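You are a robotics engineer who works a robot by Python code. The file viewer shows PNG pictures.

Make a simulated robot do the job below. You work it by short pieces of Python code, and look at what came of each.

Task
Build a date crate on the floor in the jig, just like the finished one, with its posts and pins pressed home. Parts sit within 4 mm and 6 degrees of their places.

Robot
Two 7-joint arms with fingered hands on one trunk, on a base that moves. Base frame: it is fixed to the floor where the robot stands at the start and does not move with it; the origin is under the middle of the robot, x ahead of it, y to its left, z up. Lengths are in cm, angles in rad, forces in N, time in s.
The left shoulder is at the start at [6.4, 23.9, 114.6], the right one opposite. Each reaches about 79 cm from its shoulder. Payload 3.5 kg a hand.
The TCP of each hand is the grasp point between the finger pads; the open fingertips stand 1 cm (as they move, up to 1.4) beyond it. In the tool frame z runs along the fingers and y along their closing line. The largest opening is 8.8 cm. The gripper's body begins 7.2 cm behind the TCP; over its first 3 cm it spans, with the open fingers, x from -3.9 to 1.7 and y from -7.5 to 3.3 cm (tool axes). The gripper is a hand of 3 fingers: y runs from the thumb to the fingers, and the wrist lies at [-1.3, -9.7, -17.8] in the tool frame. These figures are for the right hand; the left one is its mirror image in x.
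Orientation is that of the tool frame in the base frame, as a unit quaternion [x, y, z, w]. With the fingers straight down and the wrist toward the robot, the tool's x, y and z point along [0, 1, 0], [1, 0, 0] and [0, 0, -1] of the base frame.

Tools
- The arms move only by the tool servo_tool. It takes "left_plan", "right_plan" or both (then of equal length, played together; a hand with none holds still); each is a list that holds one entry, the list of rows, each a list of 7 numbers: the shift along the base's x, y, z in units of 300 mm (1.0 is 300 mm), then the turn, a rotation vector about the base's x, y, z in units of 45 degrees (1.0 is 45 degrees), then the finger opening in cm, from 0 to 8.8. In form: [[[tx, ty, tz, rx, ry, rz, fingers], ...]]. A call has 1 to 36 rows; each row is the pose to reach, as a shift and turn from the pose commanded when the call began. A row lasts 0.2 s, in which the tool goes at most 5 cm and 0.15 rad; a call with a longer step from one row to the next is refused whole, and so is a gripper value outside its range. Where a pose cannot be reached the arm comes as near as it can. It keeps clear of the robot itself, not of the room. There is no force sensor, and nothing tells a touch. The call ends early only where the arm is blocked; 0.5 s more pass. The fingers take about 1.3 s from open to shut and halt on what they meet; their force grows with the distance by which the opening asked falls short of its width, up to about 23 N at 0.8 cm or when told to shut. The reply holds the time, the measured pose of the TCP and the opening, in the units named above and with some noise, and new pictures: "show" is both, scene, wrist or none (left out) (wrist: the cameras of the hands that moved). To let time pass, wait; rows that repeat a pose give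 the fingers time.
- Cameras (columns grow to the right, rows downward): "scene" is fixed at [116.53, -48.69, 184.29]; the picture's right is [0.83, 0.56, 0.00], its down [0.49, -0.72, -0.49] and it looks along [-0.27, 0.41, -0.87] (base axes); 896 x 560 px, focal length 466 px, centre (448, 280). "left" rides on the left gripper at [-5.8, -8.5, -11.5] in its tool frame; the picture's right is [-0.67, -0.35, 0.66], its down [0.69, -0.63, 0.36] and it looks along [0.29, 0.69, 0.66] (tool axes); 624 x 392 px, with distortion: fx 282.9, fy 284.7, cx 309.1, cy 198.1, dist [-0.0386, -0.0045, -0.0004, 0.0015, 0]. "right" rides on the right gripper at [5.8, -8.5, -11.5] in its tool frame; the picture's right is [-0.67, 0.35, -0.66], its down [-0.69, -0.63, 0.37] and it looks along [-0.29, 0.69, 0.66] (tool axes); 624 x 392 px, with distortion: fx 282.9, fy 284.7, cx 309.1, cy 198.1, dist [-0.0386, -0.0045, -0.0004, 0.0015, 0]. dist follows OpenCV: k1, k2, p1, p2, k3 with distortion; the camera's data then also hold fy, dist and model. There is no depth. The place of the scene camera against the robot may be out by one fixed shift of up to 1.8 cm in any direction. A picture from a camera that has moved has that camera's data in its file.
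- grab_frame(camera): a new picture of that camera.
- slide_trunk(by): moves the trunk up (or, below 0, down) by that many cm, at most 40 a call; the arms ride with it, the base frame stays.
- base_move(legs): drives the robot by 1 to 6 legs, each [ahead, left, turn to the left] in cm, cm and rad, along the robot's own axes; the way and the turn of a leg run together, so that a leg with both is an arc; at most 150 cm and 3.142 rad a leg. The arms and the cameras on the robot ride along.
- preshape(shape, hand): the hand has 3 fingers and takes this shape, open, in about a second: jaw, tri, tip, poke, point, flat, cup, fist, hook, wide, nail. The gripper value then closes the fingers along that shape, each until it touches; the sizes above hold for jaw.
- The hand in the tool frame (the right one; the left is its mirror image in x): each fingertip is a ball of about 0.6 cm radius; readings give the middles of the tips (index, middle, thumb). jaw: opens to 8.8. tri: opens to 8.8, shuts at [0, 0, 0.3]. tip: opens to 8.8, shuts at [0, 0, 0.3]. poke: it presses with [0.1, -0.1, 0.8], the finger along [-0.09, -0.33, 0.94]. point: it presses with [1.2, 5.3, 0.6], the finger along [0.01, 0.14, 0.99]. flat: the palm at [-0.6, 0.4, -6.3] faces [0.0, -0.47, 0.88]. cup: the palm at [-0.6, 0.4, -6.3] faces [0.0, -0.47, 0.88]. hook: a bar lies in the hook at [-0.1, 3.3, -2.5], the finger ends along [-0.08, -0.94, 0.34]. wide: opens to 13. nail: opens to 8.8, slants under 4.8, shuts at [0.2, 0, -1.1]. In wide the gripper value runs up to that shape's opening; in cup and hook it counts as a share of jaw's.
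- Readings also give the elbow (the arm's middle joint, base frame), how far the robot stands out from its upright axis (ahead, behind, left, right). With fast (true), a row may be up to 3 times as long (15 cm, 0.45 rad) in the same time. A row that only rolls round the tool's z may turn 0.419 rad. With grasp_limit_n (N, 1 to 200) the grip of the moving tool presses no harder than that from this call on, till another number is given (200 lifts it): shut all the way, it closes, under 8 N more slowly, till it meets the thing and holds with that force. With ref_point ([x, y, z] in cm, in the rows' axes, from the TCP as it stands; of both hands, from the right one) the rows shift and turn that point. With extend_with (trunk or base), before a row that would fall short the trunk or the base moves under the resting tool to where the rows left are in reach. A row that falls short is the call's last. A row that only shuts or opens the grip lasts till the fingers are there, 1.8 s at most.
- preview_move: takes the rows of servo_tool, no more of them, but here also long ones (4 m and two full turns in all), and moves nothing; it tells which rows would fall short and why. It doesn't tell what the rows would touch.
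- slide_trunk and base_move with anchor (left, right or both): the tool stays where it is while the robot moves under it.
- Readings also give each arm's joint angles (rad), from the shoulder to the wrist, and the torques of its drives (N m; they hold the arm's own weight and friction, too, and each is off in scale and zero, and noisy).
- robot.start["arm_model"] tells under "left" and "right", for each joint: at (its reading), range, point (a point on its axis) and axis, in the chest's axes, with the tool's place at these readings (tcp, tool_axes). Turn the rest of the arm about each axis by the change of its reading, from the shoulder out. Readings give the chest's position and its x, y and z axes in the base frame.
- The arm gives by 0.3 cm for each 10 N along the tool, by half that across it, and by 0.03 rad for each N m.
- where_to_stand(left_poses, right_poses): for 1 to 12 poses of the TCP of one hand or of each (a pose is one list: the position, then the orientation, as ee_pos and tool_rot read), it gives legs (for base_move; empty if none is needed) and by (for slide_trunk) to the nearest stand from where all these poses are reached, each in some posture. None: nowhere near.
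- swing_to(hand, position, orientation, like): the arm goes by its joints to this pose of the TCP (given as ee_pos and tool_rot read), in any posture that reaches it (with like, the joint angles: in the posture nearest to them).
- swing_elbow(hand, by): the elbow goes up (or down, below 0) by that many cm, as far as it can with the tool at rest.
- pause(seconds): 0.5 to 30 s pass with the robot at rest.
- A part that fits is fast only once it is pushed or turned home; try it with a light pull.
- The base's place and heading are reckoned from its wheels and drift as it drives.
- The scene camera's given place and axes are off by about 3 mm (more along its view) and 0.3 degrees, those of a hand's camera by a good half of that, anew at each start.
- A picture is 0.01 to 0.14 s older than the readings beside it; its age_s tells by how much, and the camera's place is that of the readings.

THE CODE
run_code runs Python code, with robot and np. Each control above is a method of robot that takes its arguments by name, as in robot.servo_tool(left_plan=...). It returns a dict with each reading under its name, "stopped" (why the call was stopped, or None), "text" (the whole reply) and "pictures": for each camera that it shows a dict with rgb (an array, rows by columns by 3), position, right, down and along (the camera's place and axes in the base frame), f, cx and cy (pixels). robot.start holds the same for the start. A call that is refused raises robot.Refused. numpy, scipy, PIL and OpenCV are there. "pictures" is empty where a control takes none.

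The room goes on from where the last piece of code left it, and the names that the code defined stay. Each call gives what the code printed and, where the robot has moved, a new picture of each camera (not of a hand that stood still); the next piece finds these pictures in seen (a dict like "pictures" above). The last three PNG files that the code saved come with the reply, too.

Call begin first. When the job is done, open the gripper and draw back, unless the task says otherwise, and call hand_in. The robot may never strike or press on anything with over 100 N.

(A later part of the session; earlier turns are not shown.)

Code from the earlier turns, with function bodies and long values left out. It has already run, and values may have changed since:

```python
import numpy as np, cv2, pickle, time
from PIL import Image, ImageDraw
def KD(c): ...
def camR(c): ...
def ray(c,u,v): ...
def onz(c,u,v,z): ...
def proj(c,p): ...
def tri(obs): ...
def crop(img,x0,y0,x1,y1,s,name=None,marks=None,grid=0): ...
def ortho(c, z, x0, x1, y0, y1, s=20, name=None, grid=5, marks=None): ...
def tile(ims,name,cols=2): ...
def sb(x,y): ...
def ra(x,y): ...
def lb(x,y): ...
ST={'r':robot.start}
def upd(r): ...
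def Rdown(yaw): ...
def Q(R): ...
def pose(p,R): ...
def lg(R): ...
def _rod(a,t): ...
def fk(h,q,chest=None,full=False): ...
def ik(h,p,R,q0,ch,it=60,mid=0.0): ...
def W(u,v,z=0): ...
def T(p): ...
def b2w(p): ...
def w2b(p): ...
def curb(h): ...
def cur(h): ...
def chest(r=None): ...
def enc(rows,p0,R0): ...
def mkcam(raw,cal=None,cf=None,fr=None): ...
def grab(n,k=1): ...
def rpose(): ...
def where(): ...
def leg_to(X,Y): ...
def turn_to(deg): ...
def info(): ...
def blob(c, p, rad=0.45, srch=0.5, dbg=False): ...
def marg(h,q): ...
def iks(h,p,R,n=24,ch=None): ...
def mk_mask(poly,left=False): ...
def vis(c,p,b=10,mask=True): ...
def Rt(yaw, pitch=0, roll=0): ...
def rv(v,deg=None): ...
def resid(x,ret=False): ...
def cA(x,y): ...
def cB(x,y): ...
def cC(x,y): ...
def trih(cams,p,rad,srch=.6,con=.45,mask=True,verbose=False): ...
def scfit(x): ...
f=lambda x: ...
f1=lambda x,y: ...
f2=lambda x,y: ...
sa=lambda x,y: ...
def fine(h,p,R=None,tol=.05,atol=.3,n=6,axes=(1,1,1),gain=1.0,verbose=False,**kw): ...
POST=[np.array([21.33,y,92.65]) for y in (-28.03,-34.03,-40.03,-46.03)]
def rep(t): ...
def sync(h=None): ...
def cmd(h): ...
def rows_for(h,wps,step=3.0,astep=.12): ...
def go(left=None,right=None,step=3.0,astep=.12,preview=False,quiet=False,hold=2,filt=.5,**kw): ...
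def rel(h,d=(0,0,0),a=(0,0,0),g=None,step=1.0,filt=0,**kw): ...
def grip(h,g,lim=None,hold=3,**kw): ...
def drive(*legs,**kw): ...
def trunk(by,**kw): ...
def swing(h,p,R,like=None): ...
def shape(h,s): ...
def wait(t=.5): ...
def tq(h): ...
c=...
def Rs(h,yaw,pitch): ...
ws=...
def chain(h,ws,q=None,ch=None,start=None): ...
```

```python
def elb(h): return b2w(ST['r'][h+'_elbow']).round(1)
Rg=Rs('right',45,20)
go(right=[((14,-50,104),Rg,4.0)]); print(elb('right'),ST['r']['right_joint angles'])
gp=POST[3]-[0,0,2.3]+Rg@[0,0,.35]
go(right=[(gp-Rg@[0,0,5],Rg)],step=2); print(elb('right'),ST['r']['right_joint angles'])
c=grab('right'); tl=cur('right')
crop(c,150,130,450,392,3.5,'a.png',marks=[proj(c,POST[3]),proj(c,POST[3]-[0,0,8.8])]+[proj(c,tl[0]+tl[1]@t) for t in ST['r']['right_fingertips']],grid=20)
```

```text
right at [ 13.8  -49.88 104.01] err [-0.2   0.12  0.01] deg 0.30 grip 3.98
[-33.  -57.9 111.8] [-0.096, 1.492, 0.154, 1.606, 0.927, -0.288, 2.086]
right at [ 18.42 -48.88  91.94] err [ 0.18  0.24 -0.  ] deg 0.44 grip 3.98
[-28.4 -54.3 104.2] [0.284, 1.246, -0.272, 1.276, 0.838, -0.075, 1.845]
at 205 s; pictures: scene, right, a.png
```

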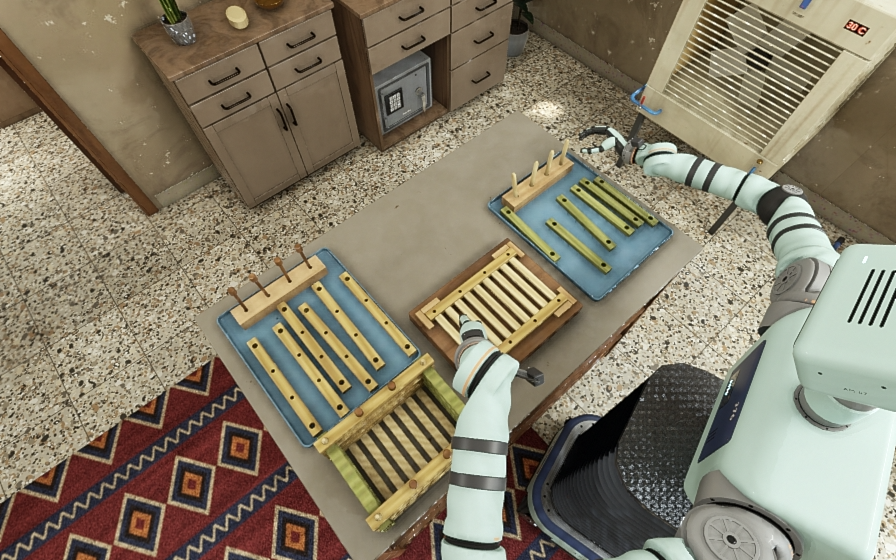

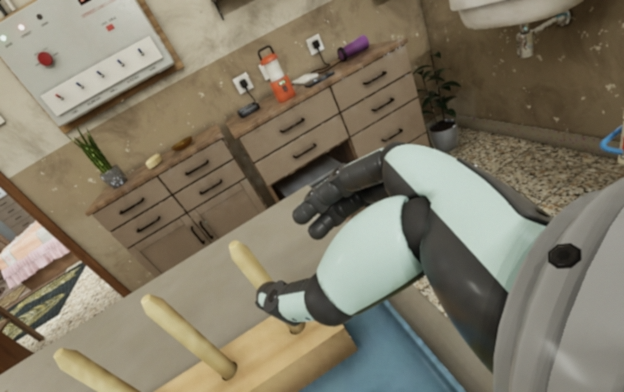

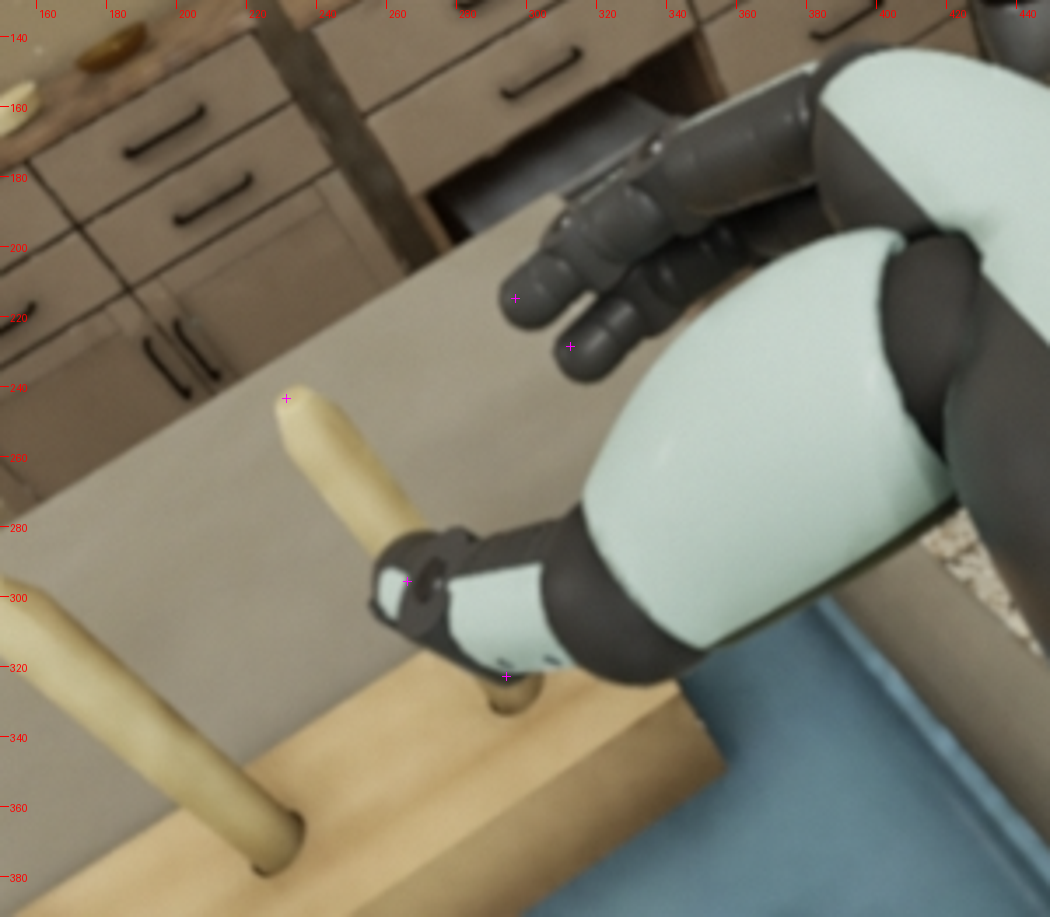

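```python
go(right=[(gp,Rg)],step=1)
grip('right',1.8,hold=1); grip('right',0,lim=12,hold=6)
c=grab('right'); tl=cur('right')
crop(c,200,150,450,392,4,'a.png',marks=[proj(c,POST[3]),proj(c,POST[3]-[0,0,8.8])]+[proj(c,tl[0]+tl[1]@t) for t in ST['r']['right_fingertips']],grid=20)
```

```text
right at [ 21.45 -45.78  90.22] err [-0.11  0.02 -0.01] deg 0.23 grip 3.98
right grip 1.61 [[0.48, 1.41, 0.36], [-0.96, 1.45, 0.3], [-0.05, -1.34, 0.11]]
right grip 0.0 [[0.42, 0.34, 0.31], [-0.95, 0.34, 0.23], [-0.06, -0.23, 0.13]]
at 210 s; pictures: scene, right, a.png
```

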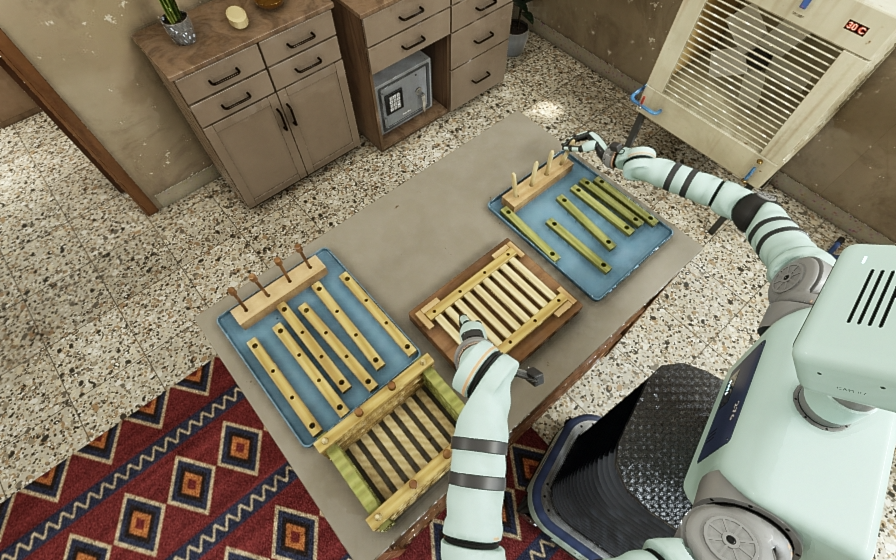

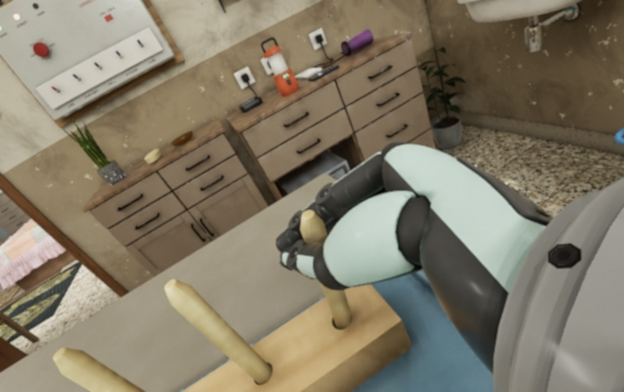

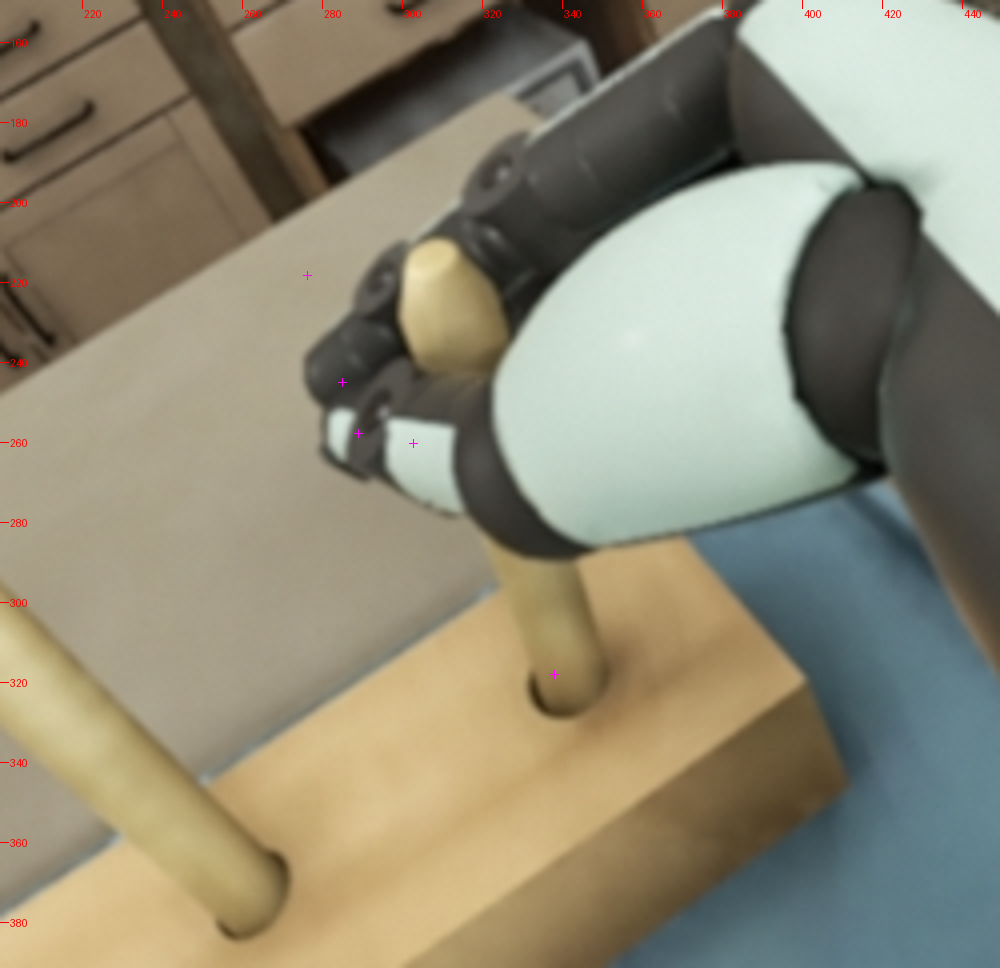

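```python
t=onz(c,308,214,92.5); print(t, tl[1].T@(t-tl[0]))
ax=t-[21.33,-46.03,83.85]; ax/=np.linalg.norm(ax); print(ax)
rel('right',ax*1.5,step=.5); c1=grab('right'); print(ST['r']['right_fingertips'])
rel('right',ax*3.0,step=.6); c2=grab('right'); print(ST['r']['right_fingertips'])
tile([crop(c_,230,170,420,392,4,grid=20) for c_ in (c1,c2)],'a.png')
```

```text
[ 20.385 -47.411  92.5  ] [ 1.456  0.426 -2.616]
[-0.107 -0.157  0.982]
right at [ 21.31 -46.11  91.52] err [-0.04 -0.08 -0.18] deg 0.13 grip 0.0
[[0.59, 0.31, 0.4], [-0.85, 0.39, 0.28], [-0.12, -0.22, 0.27]]
right at [ 21.12 -46.64  94.69] err [ 0.1  -0.15  0.05] deg 0.13 grip 0.0
[[0.5, -0.04, 0.26], [-0.87, 0.25, 0.26], [-0.18, -0.26, 0.23]]
at 214 s; pictures: scene, right, a.png
```

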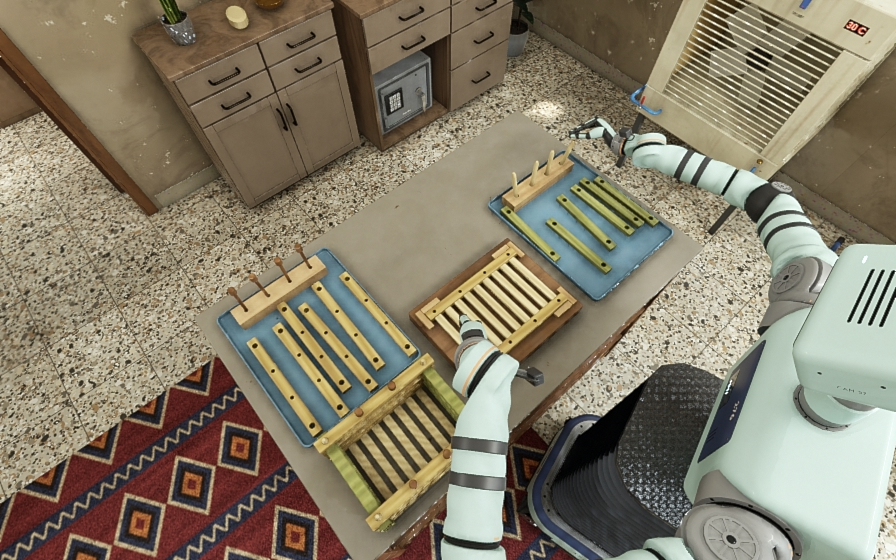

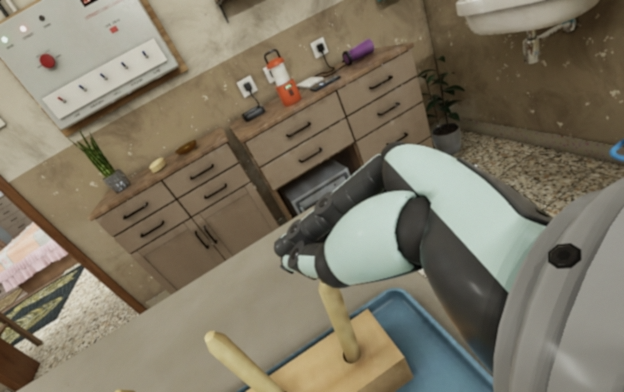

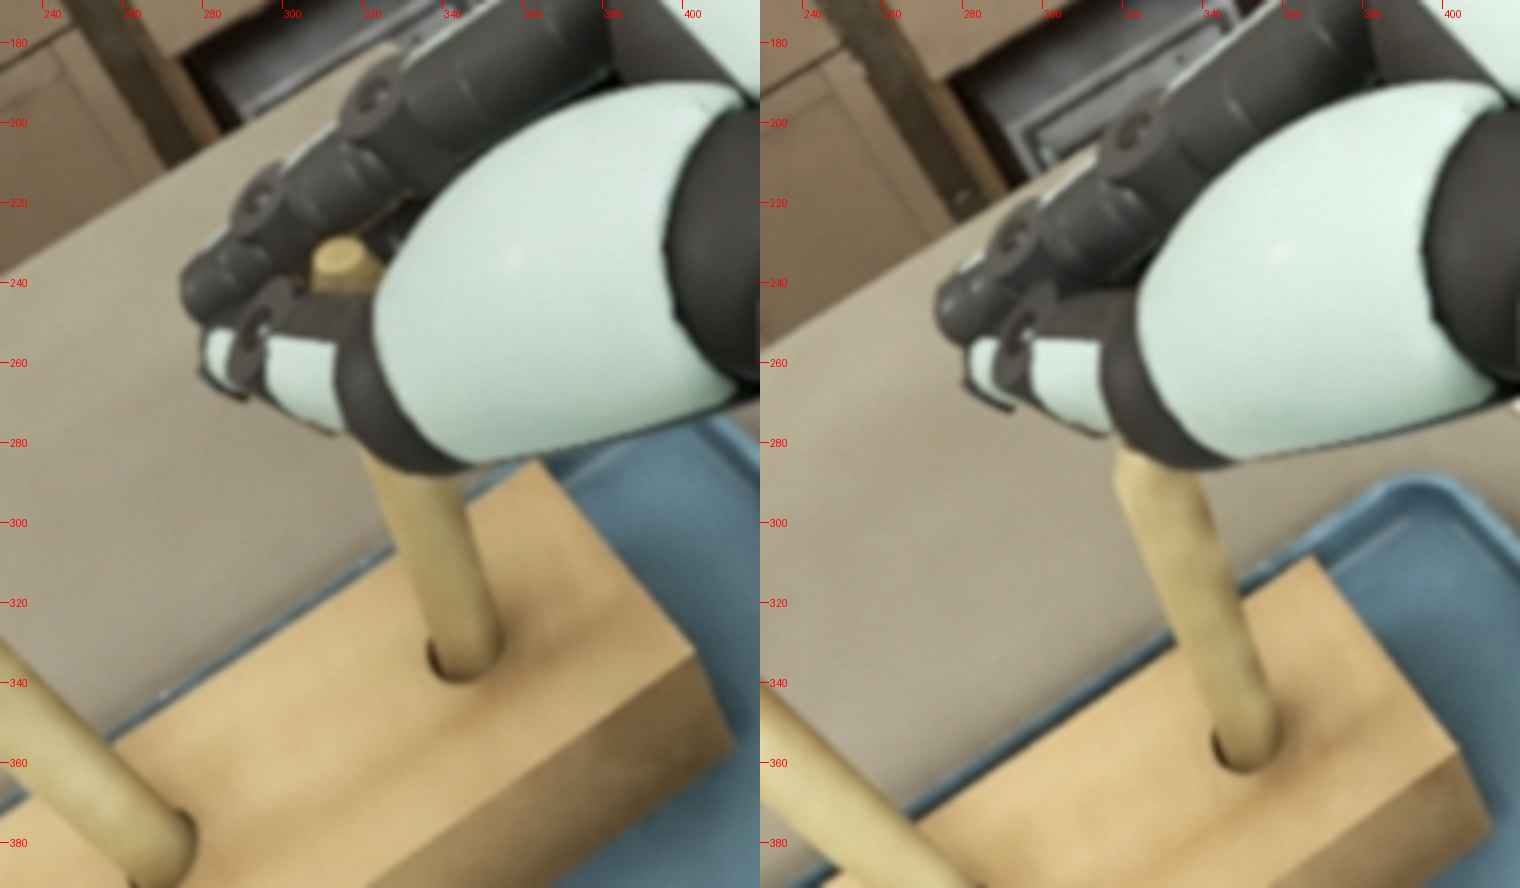

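```python
rel('right',(0,0,8),g=1.0,step=2,filt=.5)
def camtool(h):
    c=grab(h); p,R=c['tool']; return R.T@(c['position']-p),R.T@camR(c)
CT={h:camtool(h) for h in ('left','right')}; print(CT)
def tool_for_view(h,target,direction,dist,uv,ref):
    # tool pose such that the camera sees target at pixel uv, looking along direction; roll nearest to ref
    t,Rc=CT[h]; d=np.array(direction,float); d/=np.linalg.norm(d)
    dc=np.array([(uv[0]-309)/283,(uv[1]-198)/284,1]); dc/=np.linalg.norm(dc); dt=Rc@dc
    a=ref@dt; ax=np.cross(a,d); R=rv(ax/np.linalg.norm(ax)*np.arccos(np.clip(a@d,-1,1)))@ref
    return np.array(target)-d*dist-R@t,R
go(right=[((8,-14,104),Rs('right',60,20))]); print(elb('right'),ST['r']['right_joint angles'])
# thumb-fingers plane facing the left camera
Rv=Rdown(10)
chain('right',[((8,-10,101),Rv)])
pl,Rl=tool_for_view('left',(7,-10,103),(0.17,-1,-.05),20,(440,110),Rt(-60)); print(pl,Rl); chain('left',[(pl,Rl)])
```

```text
right at [ 20.96 -46.61 102.51] err [-0.07 -0.12 -0.13] deg 0.13 grip 0.82
{'left': (array([ -5.893,  -8.509, -11.276]), array([[-0.671,  0.687,  0.281],
       [-0.353, -0.628,  0.694],
       [ 0.653,  0.366,  0.663]])), 'right': (array([  5.825,  -8.387, -11.687]), array([[-0.669, -0.686, -0.285],
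       [ 0.349, -0.629,  0.695],
       [-0.656,  0.365,  0.66 ]]))}
right at [  8.12 -14.03 104.22] err [ 0.12 -0.03  0.22] deg 0.26 grip 0.82
[-22.  -45.1  97.7] [0.585, 0.876, -0.297, 2.143, 0.586, -1.25, 2.489]
[  8. -10. 101.] e 0.00 m 0.38 [ 1.29  0.88 -0.78  1.78  1.5  -1.98  1.7 ] elb [-10. -39. 110.] wr [ -1. -13. 119.]
[ 13.852  -1.119 100.332] [[ 0.894  0.435  0.109]
 [ 0.379 -0.603 -0.702]
 [-0.24   0.669 -0.703]]
[ 13.9  -1.1 100.3] e 1.93 m 0.08 [ 1.57  0.09 -0.23  0.11  2.36 -1.42 -0.98] elb [-21.  16. 112.] wr [  7.  17. 106.]
at 221 s; pictures: scene, right
```

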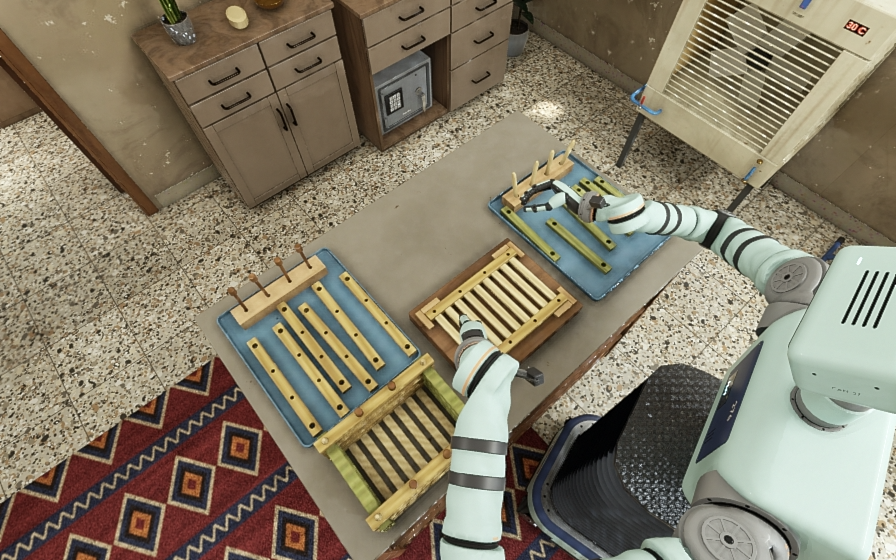

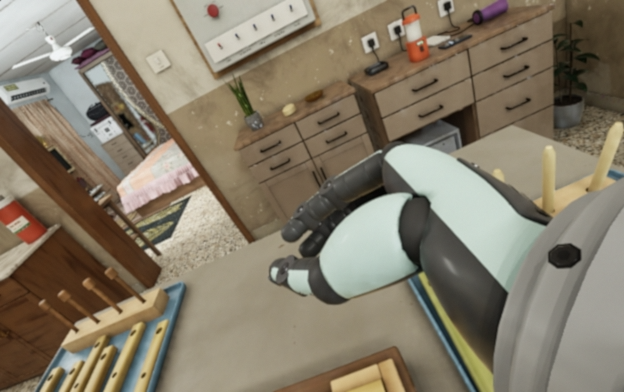

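```python
c=grab('left'); o,d=ray(c,440,70); tg=o+d*23; print(o,d,tg,cur('left')[0])
xx=-d; zz=np.array([.5,.3,-.6]); zz-=xx*(zz@xx); zz/=np.linalg.norm(zz); Rv=np.array([xx,np.cross(zz,xx),zz]).T; print(Rv)
pv=tg+Rv@[0,0,2]
chain('right',[(pv,Rv)]); print('cam',pv+Rv@CT['right'][0])
```

```text
[-20.262  17.118 117.535] [ 0.442 -0.594 -0.672] [-10.096   3.459 102.072] [ -9.963  17.907 106.23 ]
[[-0.442  0.788  0.428]
 [ 0.594 -0.1    0.798]
 [ 0.672  0.607 -0.424]]
[ -9.2   5.1 101.2] e 0.00 m 0.18 [ 0.48  0.29 -0.78  2.3  -0.23 -1.21  1.84] elb [-27. -32.  86.] wr [-24.  -9. 102.]
cam [-23.428   0.026 105.005]
at 221 s; pictures: none, as the robot has not moved
```

```python
o,d=ray(c,350,45); tg=o+d*29; print(d,tg)
xx=-d; zz=np.array([.2,.3,-.6]); zz-=xx*(zz@xx); zz/=np.linalg.norm(zz); Rv=np.array([xx,np.cross(zz,xx),zz]).T; print(Rv)
pv=tg+Rv@[0,0,2]
chain('right',[(pv,Rv)]); print('cam',pv+Rv@CT['right'][0])
upd(robot.swing_elbow(hand='right',by=10)); print(elb('right'))
go(right=[(pv,Rv)]); print(elb('right'))
def hand_view(c,h,name=None,s=40,xo=0):
    p,R=cur(h); zs=-9+(np.arange(12*s)+.5)/s; ys=-7+(np.arange(14*s)+.5)/s
    ZZ,YY=np.meshgrid(zs,ys,indexing='ij'); uv=proj(c,np.stack([np.full_like(YY,xo),YY,ZZ],-1)@R.T+p).astype(np.float32)
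    im=Image.fromarray(cv2.remap(c['rgb'],uv[...,0],uv[...,1],cv2.INTER_CUBIC)); d=ImageDraw.Draw(im)
    for t in ST['r'][h+'_fingertips']:
        X=(t[1]+7)*s;Y=(t[2]+9)*s; d.ellipse([X-.6*s,Y-.6*s,X+.6*s,Y+.6*s],outline=(255,0,255))
    for z in range(-8,3): d.line([0,(z+9)*s,10,(z+9)*s],fill=(255,0,0)); d.text((12,(z+9)*s-5),str(z),fill=(255,0,0))
    return im
ims=[]
for s_,g in (('jaw',2.4),('jaw',1.0),('jaw',0.0),('nail',2.4),('nail',1.0),('tri',1.0)):
    if ST['r']['right_shape']!=s_: shape('right',s_)
    grip('right',g,hold=4); ims.append(hand_view(grab('left',2),'right'))
tile(ims,'a.png',3)
```

```text
[ 0.656 -0.575 -0.489] [ -1.238   0.451 103.347]
[[-0.656  0.753  0.053]
 [ 0.575  0.453  0.682]
 [ 0.489  0.477 -0.73 ]]
[ -1.1   1.8 101.9] e 0.00 m 0.35 [ 0.93  0.86 -0.69  2.09  0.86 -0.89  1.37] elb [-14. -42. 101.] wr [ -9. -15. 110.]
cam [-11.885  -6.603 109.262]
[-19.8 -48.9 106.7]
right at [ -1.28   1.56 101.83] err [-0.14 -0.25 -0.06] deg 0.60 grip 0.82
[-14.2 -42.5 111.9]
right grip 2.16 [[0.56, 1.79, 0.37], [-1.02, 1.85, 0.45], [-0.03, -1.87, 0.26]]
right grip 0.8 [[0.47, 1.09, 0.39], [-0.94, 1.15, 0.38], [-0.01, -1.1, 0.34]]
right grip 0.0 [[0.49, 0.17, 0.28], [-0.92, 0.16, 0.27], [-0.17, -0.18, 0.19]]
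right nail 7.88 [[0.06, 4.58, 0.32], [-0.72, -0.52, -3.67], [-0.05, -4.73, 0.2]]
right grip 2.37 [[0.1, 1.78, -1.07], [-0.73, -0.31, -3.91], [0.13, -1.81, -1.19]]
right grip 0.95 [[0.28, 1.11, -0.97], [-0.72, -0.29, -3.96], [0.21, -1.19, -1.09]]
right tri 8.25 [[0.64, 4.69, 0.38], [-0.84, 4.71, 0.41], [0.13, -4.8, 0.15]]
right grip 0.98 [[0.74, 1.06, 0.38], [-0.75, 1.14, 0.27], [0.08, -1.06, 0.25]]
at 238 s; pictures: scene, right, a.png
```

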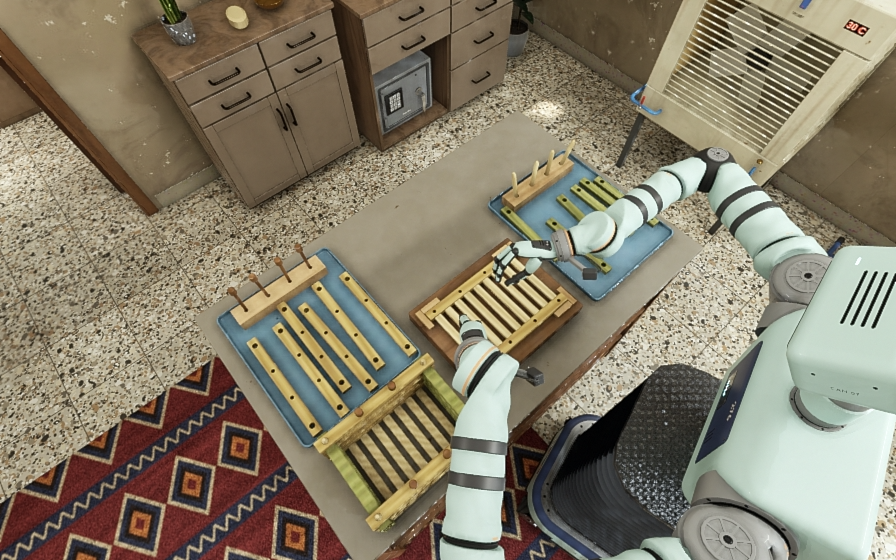

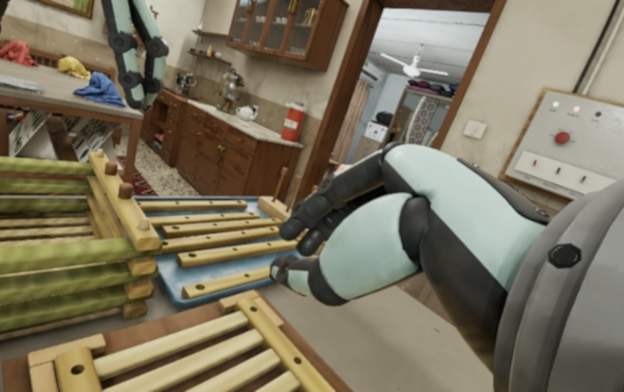

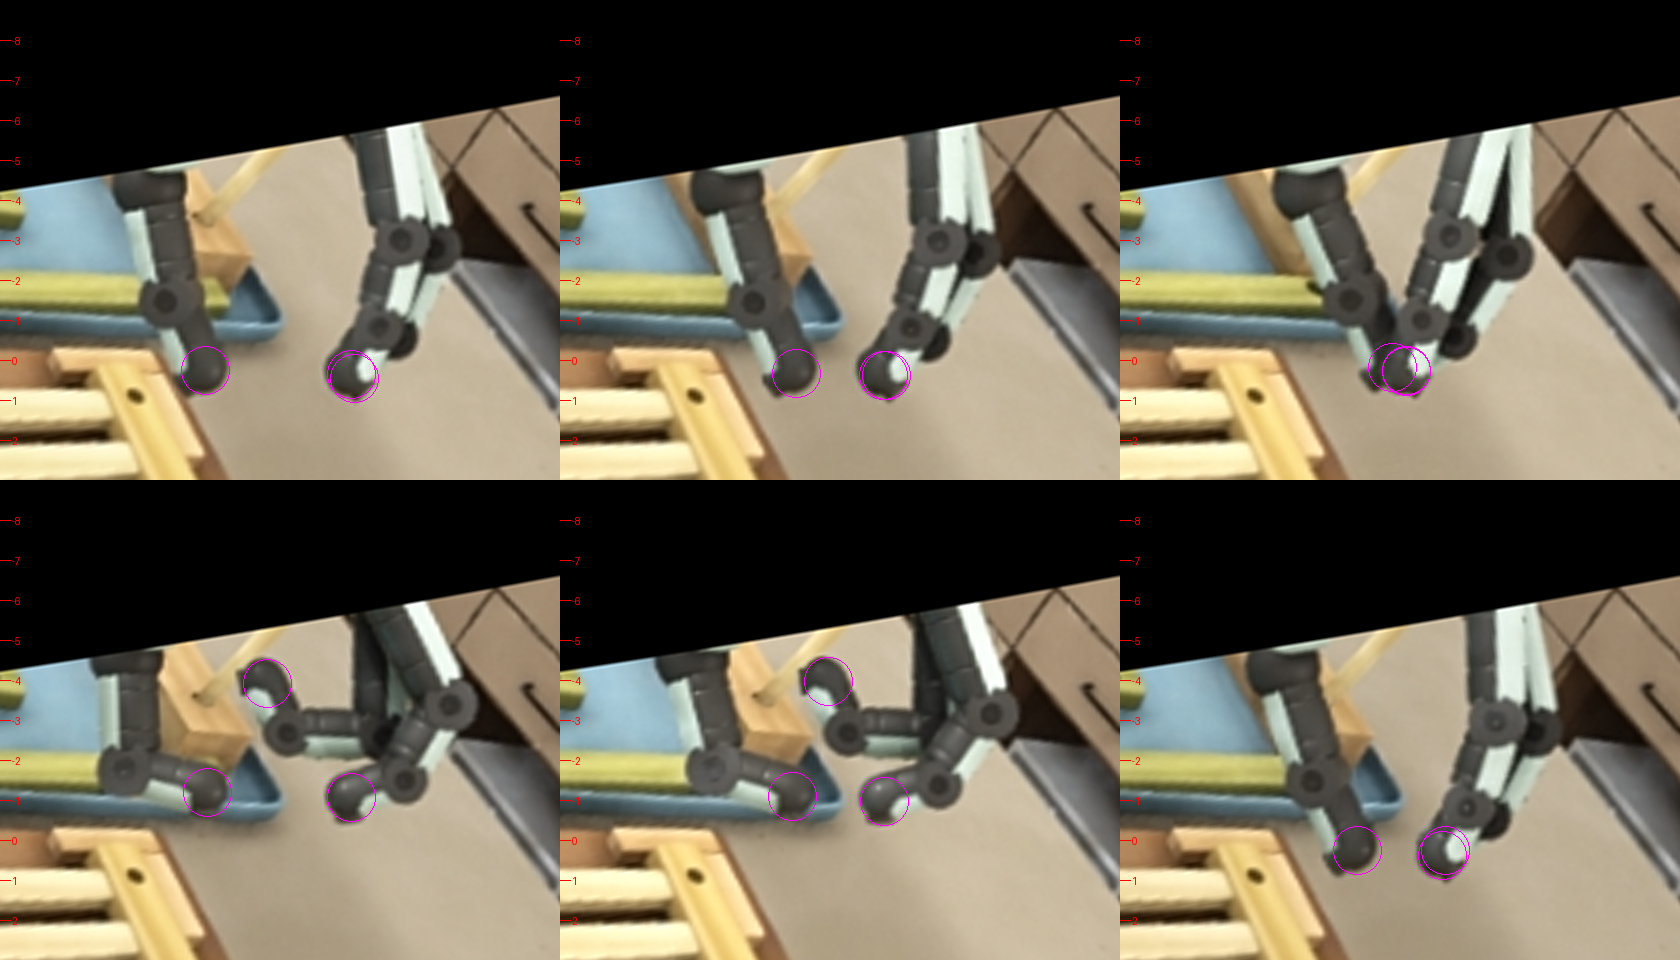

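```python
shape('right','jaw'); grip('right',3.5,hold=1)
Rg=Rs('right',50,5)
go(right=[((5,-20,106),Rs('right',60,20)),((12,-50,104),Rs('right',50,15))]); print(elb('right'),ST['r']['right_joint angles'])
go(right=[((15.5,-52,96),Rg)],step=2); print(elb('right'),ST['r']['right_joint angles']); wait()
A1=grab('right',2)
go(right=[((17.5,-50.8,91),Rg)],step=1.5); print(elb('right'),ST['r']['right_joint angles']); wait()
A2=grab('right',2); S1=grab('scene',2)
tile([crop(A1,60,170,380,392,3,grid=20),crop(A2,60,170,380,392,3,grid=20),crop(S1,495,130,591,200,10,grid=10)],'a.png')
```

```text
right jaw 8.06 [[0.58, 4.91, 0.25], [-0.85, 4.77, 0.44], [0.02, -4.77, 0.23]]
right grip 3.52 [[0.45, 2.33, 0.43], [-0.92, 2.36, 0.26], [-0.08, -2.55, 0.3]]
right at [ 12.17 -49.94 103.84] err [ 0.17  0.06 -0.16] deg 0.32 grip 3.48
[-34.1 -58.3 113.9] [-0.274, 1.581, 0.185, 1.587, 0.726, 0.026, 2.255]
right at [ 15.49 -51.91  95.9 ] err [-0.01  0.09 -0.1 ] deg 0.57 grip 3.48
[-30.6 -56.  105.4] [0.145, 1.328, -0.229, 1.243, 0.572, 0.346, 2.131]
right at [ 17.52 -50.62  91.07] err [0.02 0.18 0.07] deg 0.23 grip 3.48
[-28.3 -53.4 102.2] [0.3, 1.201, -0.356, 1.07, 0.487, 0.417, 2.093]
at 251 s; pictures: scene, right, a.png
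```

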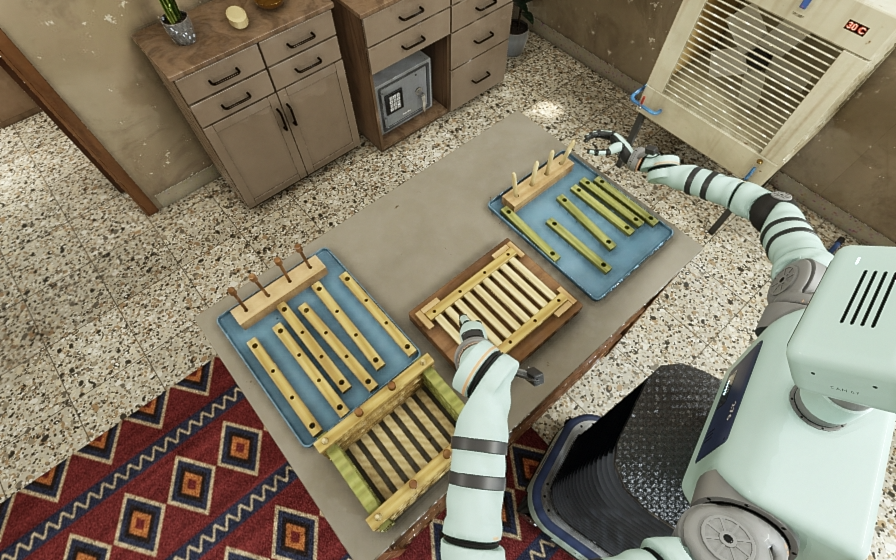

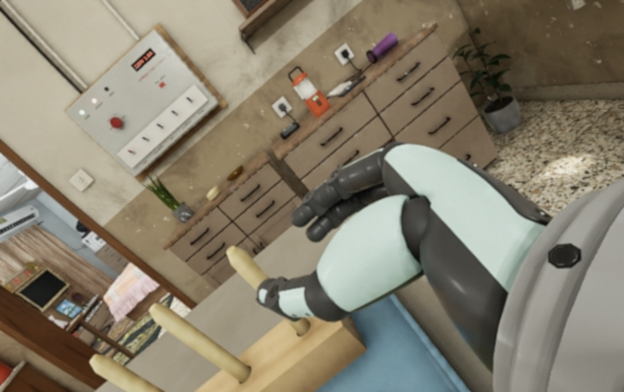

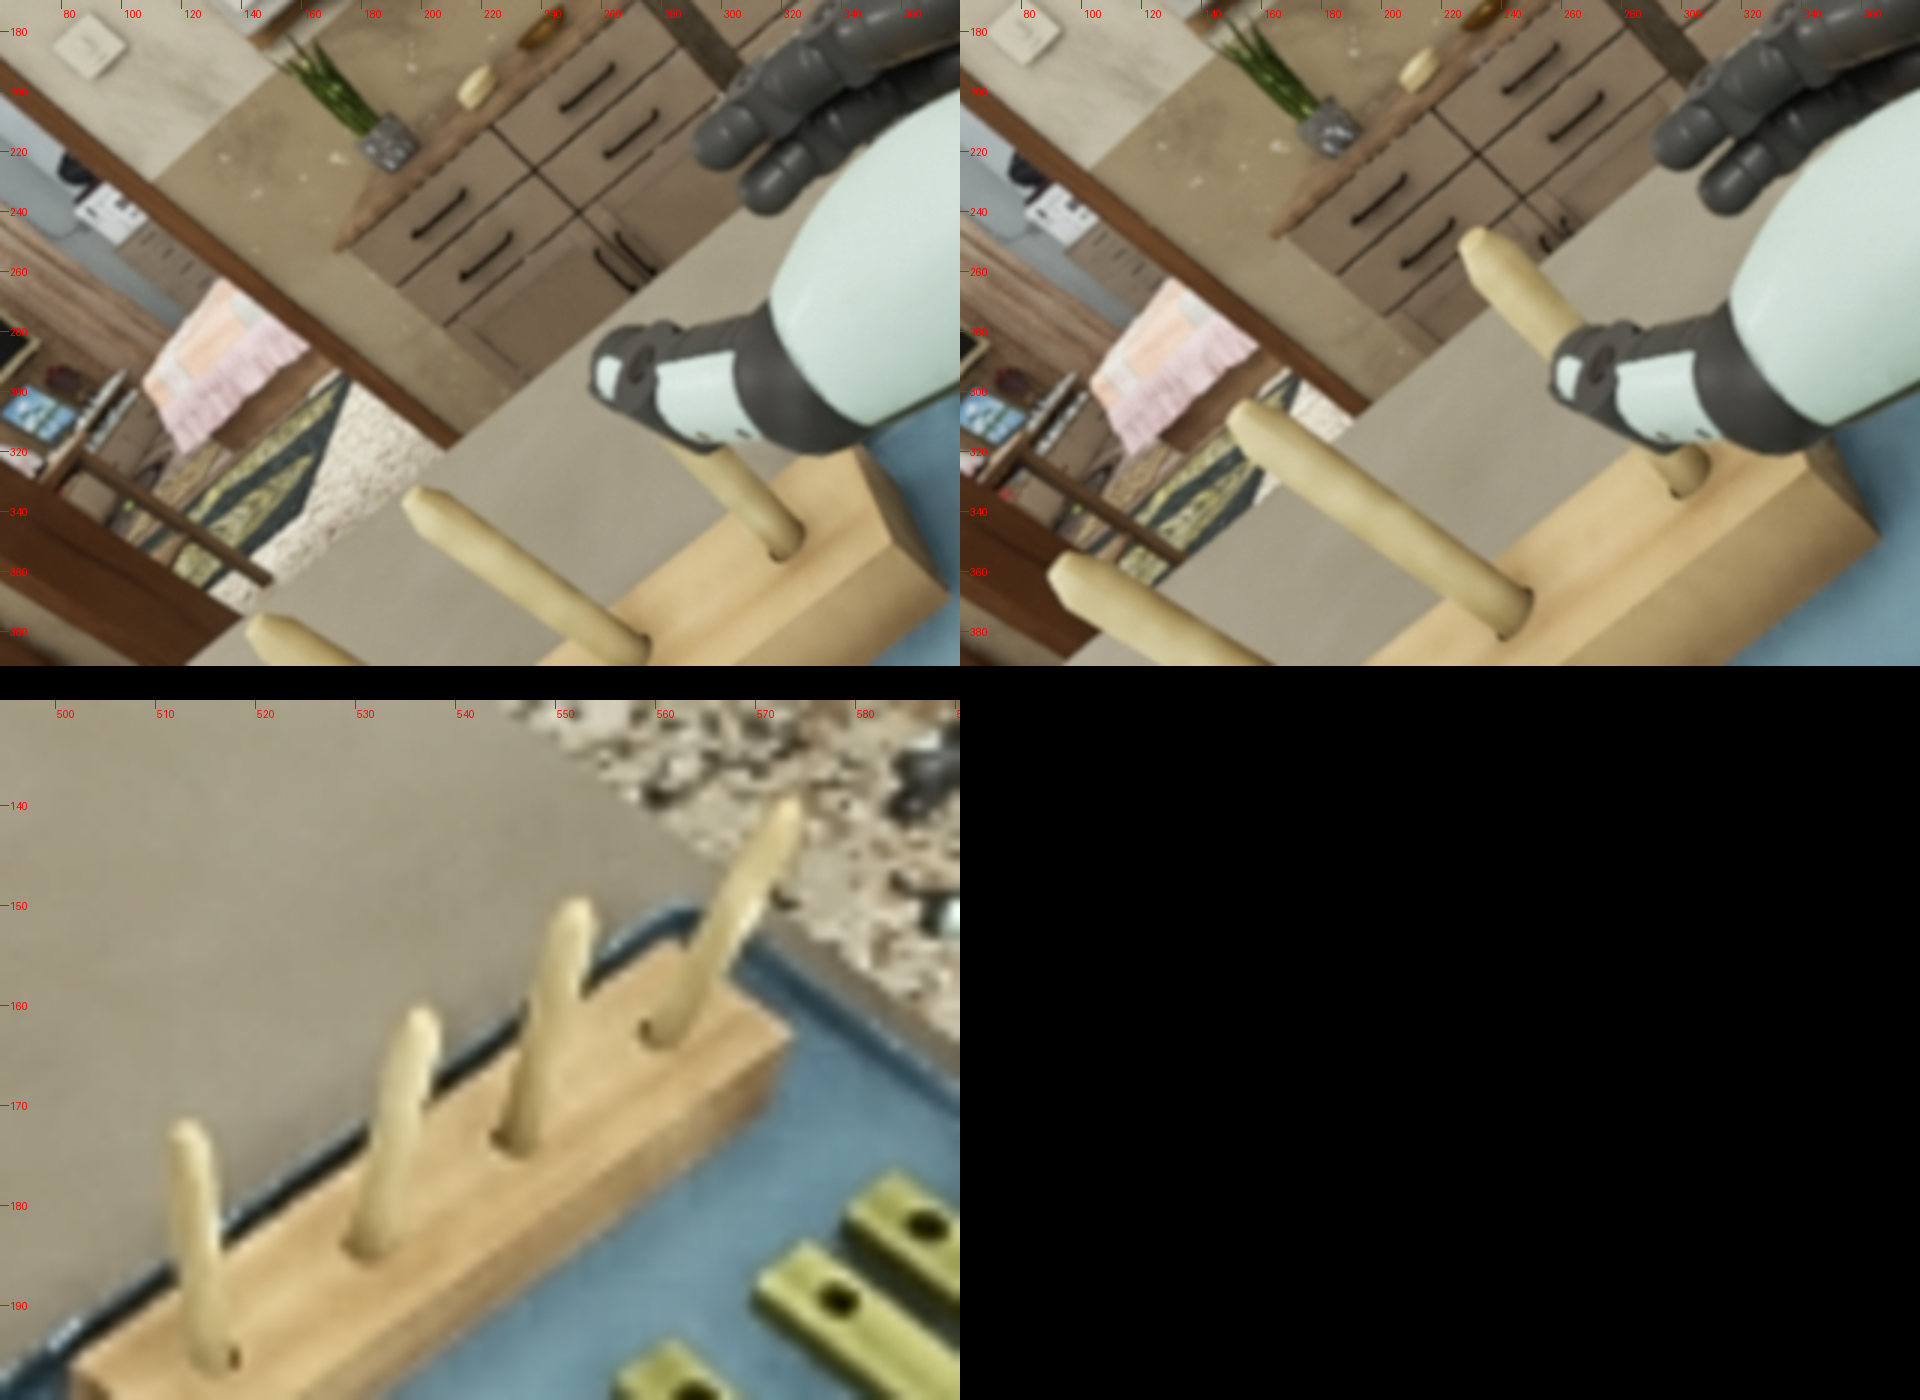

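```python
print(tri([(A2,230.2,248.8),(S1,573.3,140.1)]))
print(tri([(A2,152.2,306.8),(S1,552.2,150.3),(A1,197.2,335.2)]), POST[2])
print(onz(A2,230.2,248.8,92.55),onz(A2,152.2,306.8,92.65),onz(A1,197.2,335.2,92.65),onz(S1,573.3,140.1,92.55),onz(S1,552.2,150.3,92.65),onz(S1,513.2,172.4,92.55))
print(proj(A2,POST[2]),proj(A1,POST[2]),proj(A2,POST[2]-[0,0,8.8]))
```

```text
(array([ 20.312, -47.371,  92.517]), [array([0. , 0.5]), array([ 0. , -0.1])])
(array([ 21.355, -40.146,  92.582]), [array([0.5, 1. ]), array([0.1, 0.2]), array([-0.5, -1.5])]) [ 21.33 -40.03  92.65]
[ 20.288 -47.4    92.55 ] [ 21.375 -40.17   92.65 ] [ 20.966 -40.367  92.65 ] [ 20.271 -47.305  92.55 ] [ 21.374 -40.125  92.65 ] [ 22.695 -26.864  92.55 ]
[150.548 308.458] [194.966 334.326] [240.189 372.811]
at 251 s; pictures: none, as the robot has not moved
```

```python
Rg=Rs('right',52,2)
top=np.array([20.3,-47.38,92.52]); ax=top-[21.28,-46.12,83.85]; ax/=np.linalg.norm(ax)
gpt=top-2.2*ax; gp=gpt-Rg@[-0.1,0,0.3]
go(right=[(gp-Rg@[0,0,2],Rg)],step=1); go(right=[(gp,Rg)],step=.7)
ims=[]
for g in (1.7,1.15,0.8,0.45):
    grip('right',g,lim=200,hold=2); c=grab('right'); ims.append(crop(c,240,180,380,340,3,marks=[proj(c,top)]))
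tile(ims,'a.png',4)
```

```text
right at [ 19.2  -48.96  90.52] err [ 0.07 -0.09 -0.02] deg 0.10 grip 3.48
right at [ 20.31 -47.49  90.41] err [-0.05 -0.19 -0.06] deg 0.13 grip 3.48
right grip 1.71 [[0.51, 1.33, 0.31], [-0.91, 1.45, 0.46], [0.07, -1.56, 0.2]]
right grip 1.06 [[0.47, 0.8, 0.23], [-0.96, 0.96, 0.32], [-0.01, -0.76, 0.03]]
right grip 0.68 [[0.53, 0.98, 0.33], [-0.86, 1.0, 0.31], [-0.1, -1.01, 0.26]]
right grip 0.43 [[0.56, 0.83, 0.37], [-0.84, 0.94, 0.36], [0.01, -0.93, 0.3]]
at 258 s; pictures: scene, right, a.png
```

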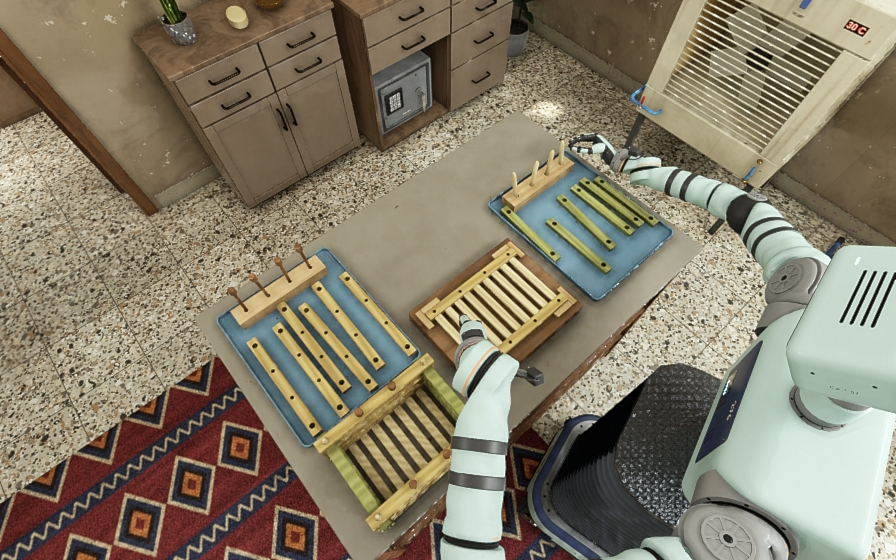

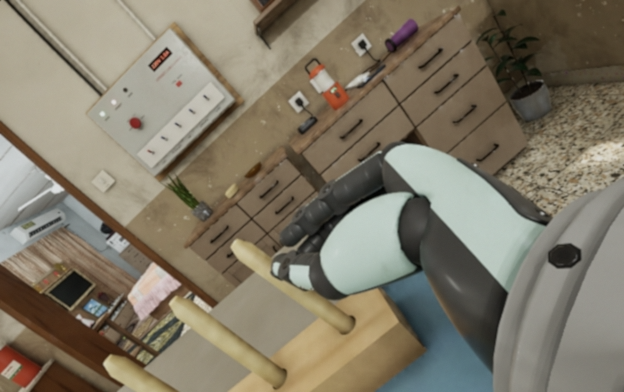

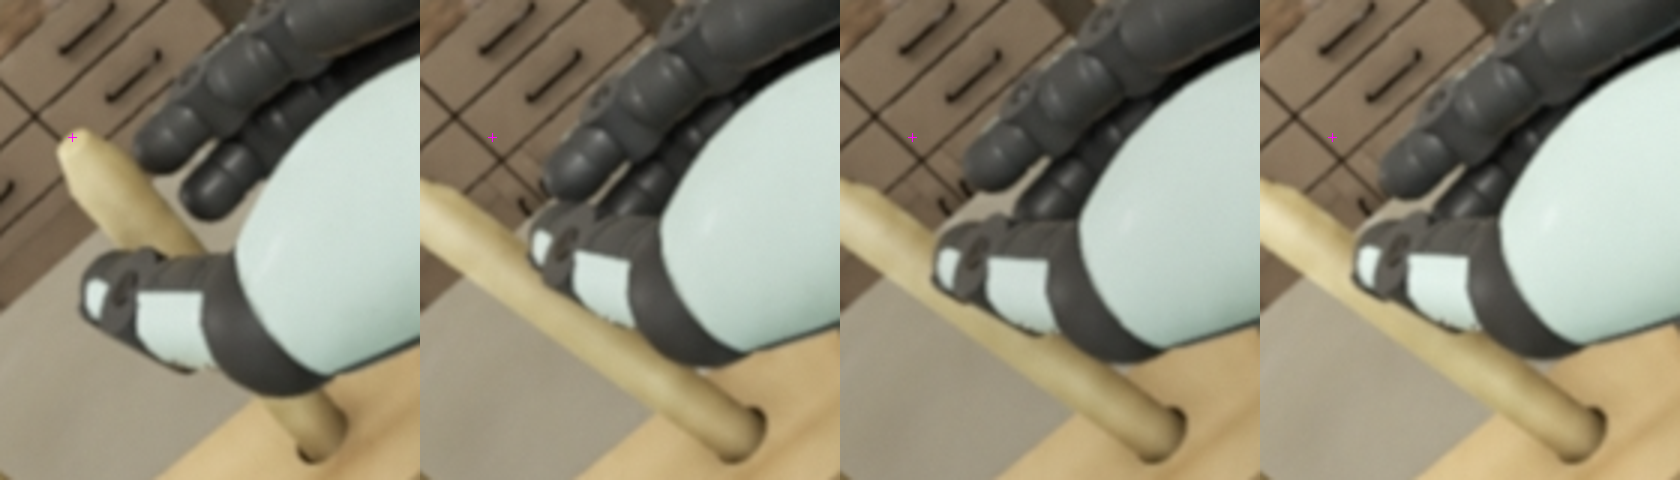

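```python
grip('right',3.0,hold=1)
rel('right',-Rg[:,2]*3,step=1,filt=.5); rel('right',(0,0,12),step=2,filt=.5)
shape('right','tri'); grip('right',3.0,hold=1)
Rp=Rt(15); P3=np.array([21.35,-40.09,92.65])
chain('right',[((19,-42,104),Rp),(P3,Rp)])
go(right=[((19,-42,104),Rp)]); print(elb('right'),ST['r']['right_joint angles'])
go(right=[(P3+[0,0,2.5],Rp)],step=1.5); wait(); c=grab('right'); S1=grab('scene')
crop(c,150,170,400,392,3,'a.png',marks=[proj(c,P3),proj(c,P3-[0,0,8.8])],grid=20)
```

```text
right grip 2.75 [[0.52, 2.08, 0.43], [-0.92, 2.07, 0.32], [-0.02, -2.14, 0.26]]
right at [ 18.48 -49.76  90.4 ] err [-0.01 -0.   -0.14] deg 0.07 grip 2.75
right at [ 18.83 -49.78 102.55] err [ 0.34 -0.02  0.08] deg 0.03 grip 2.75
right tri 8.15 [[0.68, 4.68, 0.39], [-0.63, 4.9, 0.39], [0.05, -4.91, 0.12]]
right grip 3.13 [[0.78, 2.15, 0.29], [-0.69, 2.11, 0.27], [-0.01, -2.08, 0.13]]
[ 19. -42. 104.] e 0.00 m 0.11 [ 1.92  1.5  -1.93  1.21 -1.4   0.92  2.89] elb [-18. -50. 124.] wr [ 10. -46. 122.]
[ 21.4 -40.1  92.6] e 0.00 m 0.05 [ 1.62  1.34 -1.83  1.1  -1.33  0.67  2.96] elb [-15. -48. 119.] wr [ 12. -44. 110.]
right at [ 18.8  -42.1  104.17] err [-0.2  -0.1   0.17] deg 0.26 grip 3.03
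[-18.9 -48.3 122.8] [1.681, 1.475, -1.592, 1.122, -1.534, 1.026, 2.838]
right at [ 21.42 -39.76  95.21] err [0.07 0.33 0.06] deg 0.32 grip 3.03
at 272 s; pictures: scene, right, a.png
```

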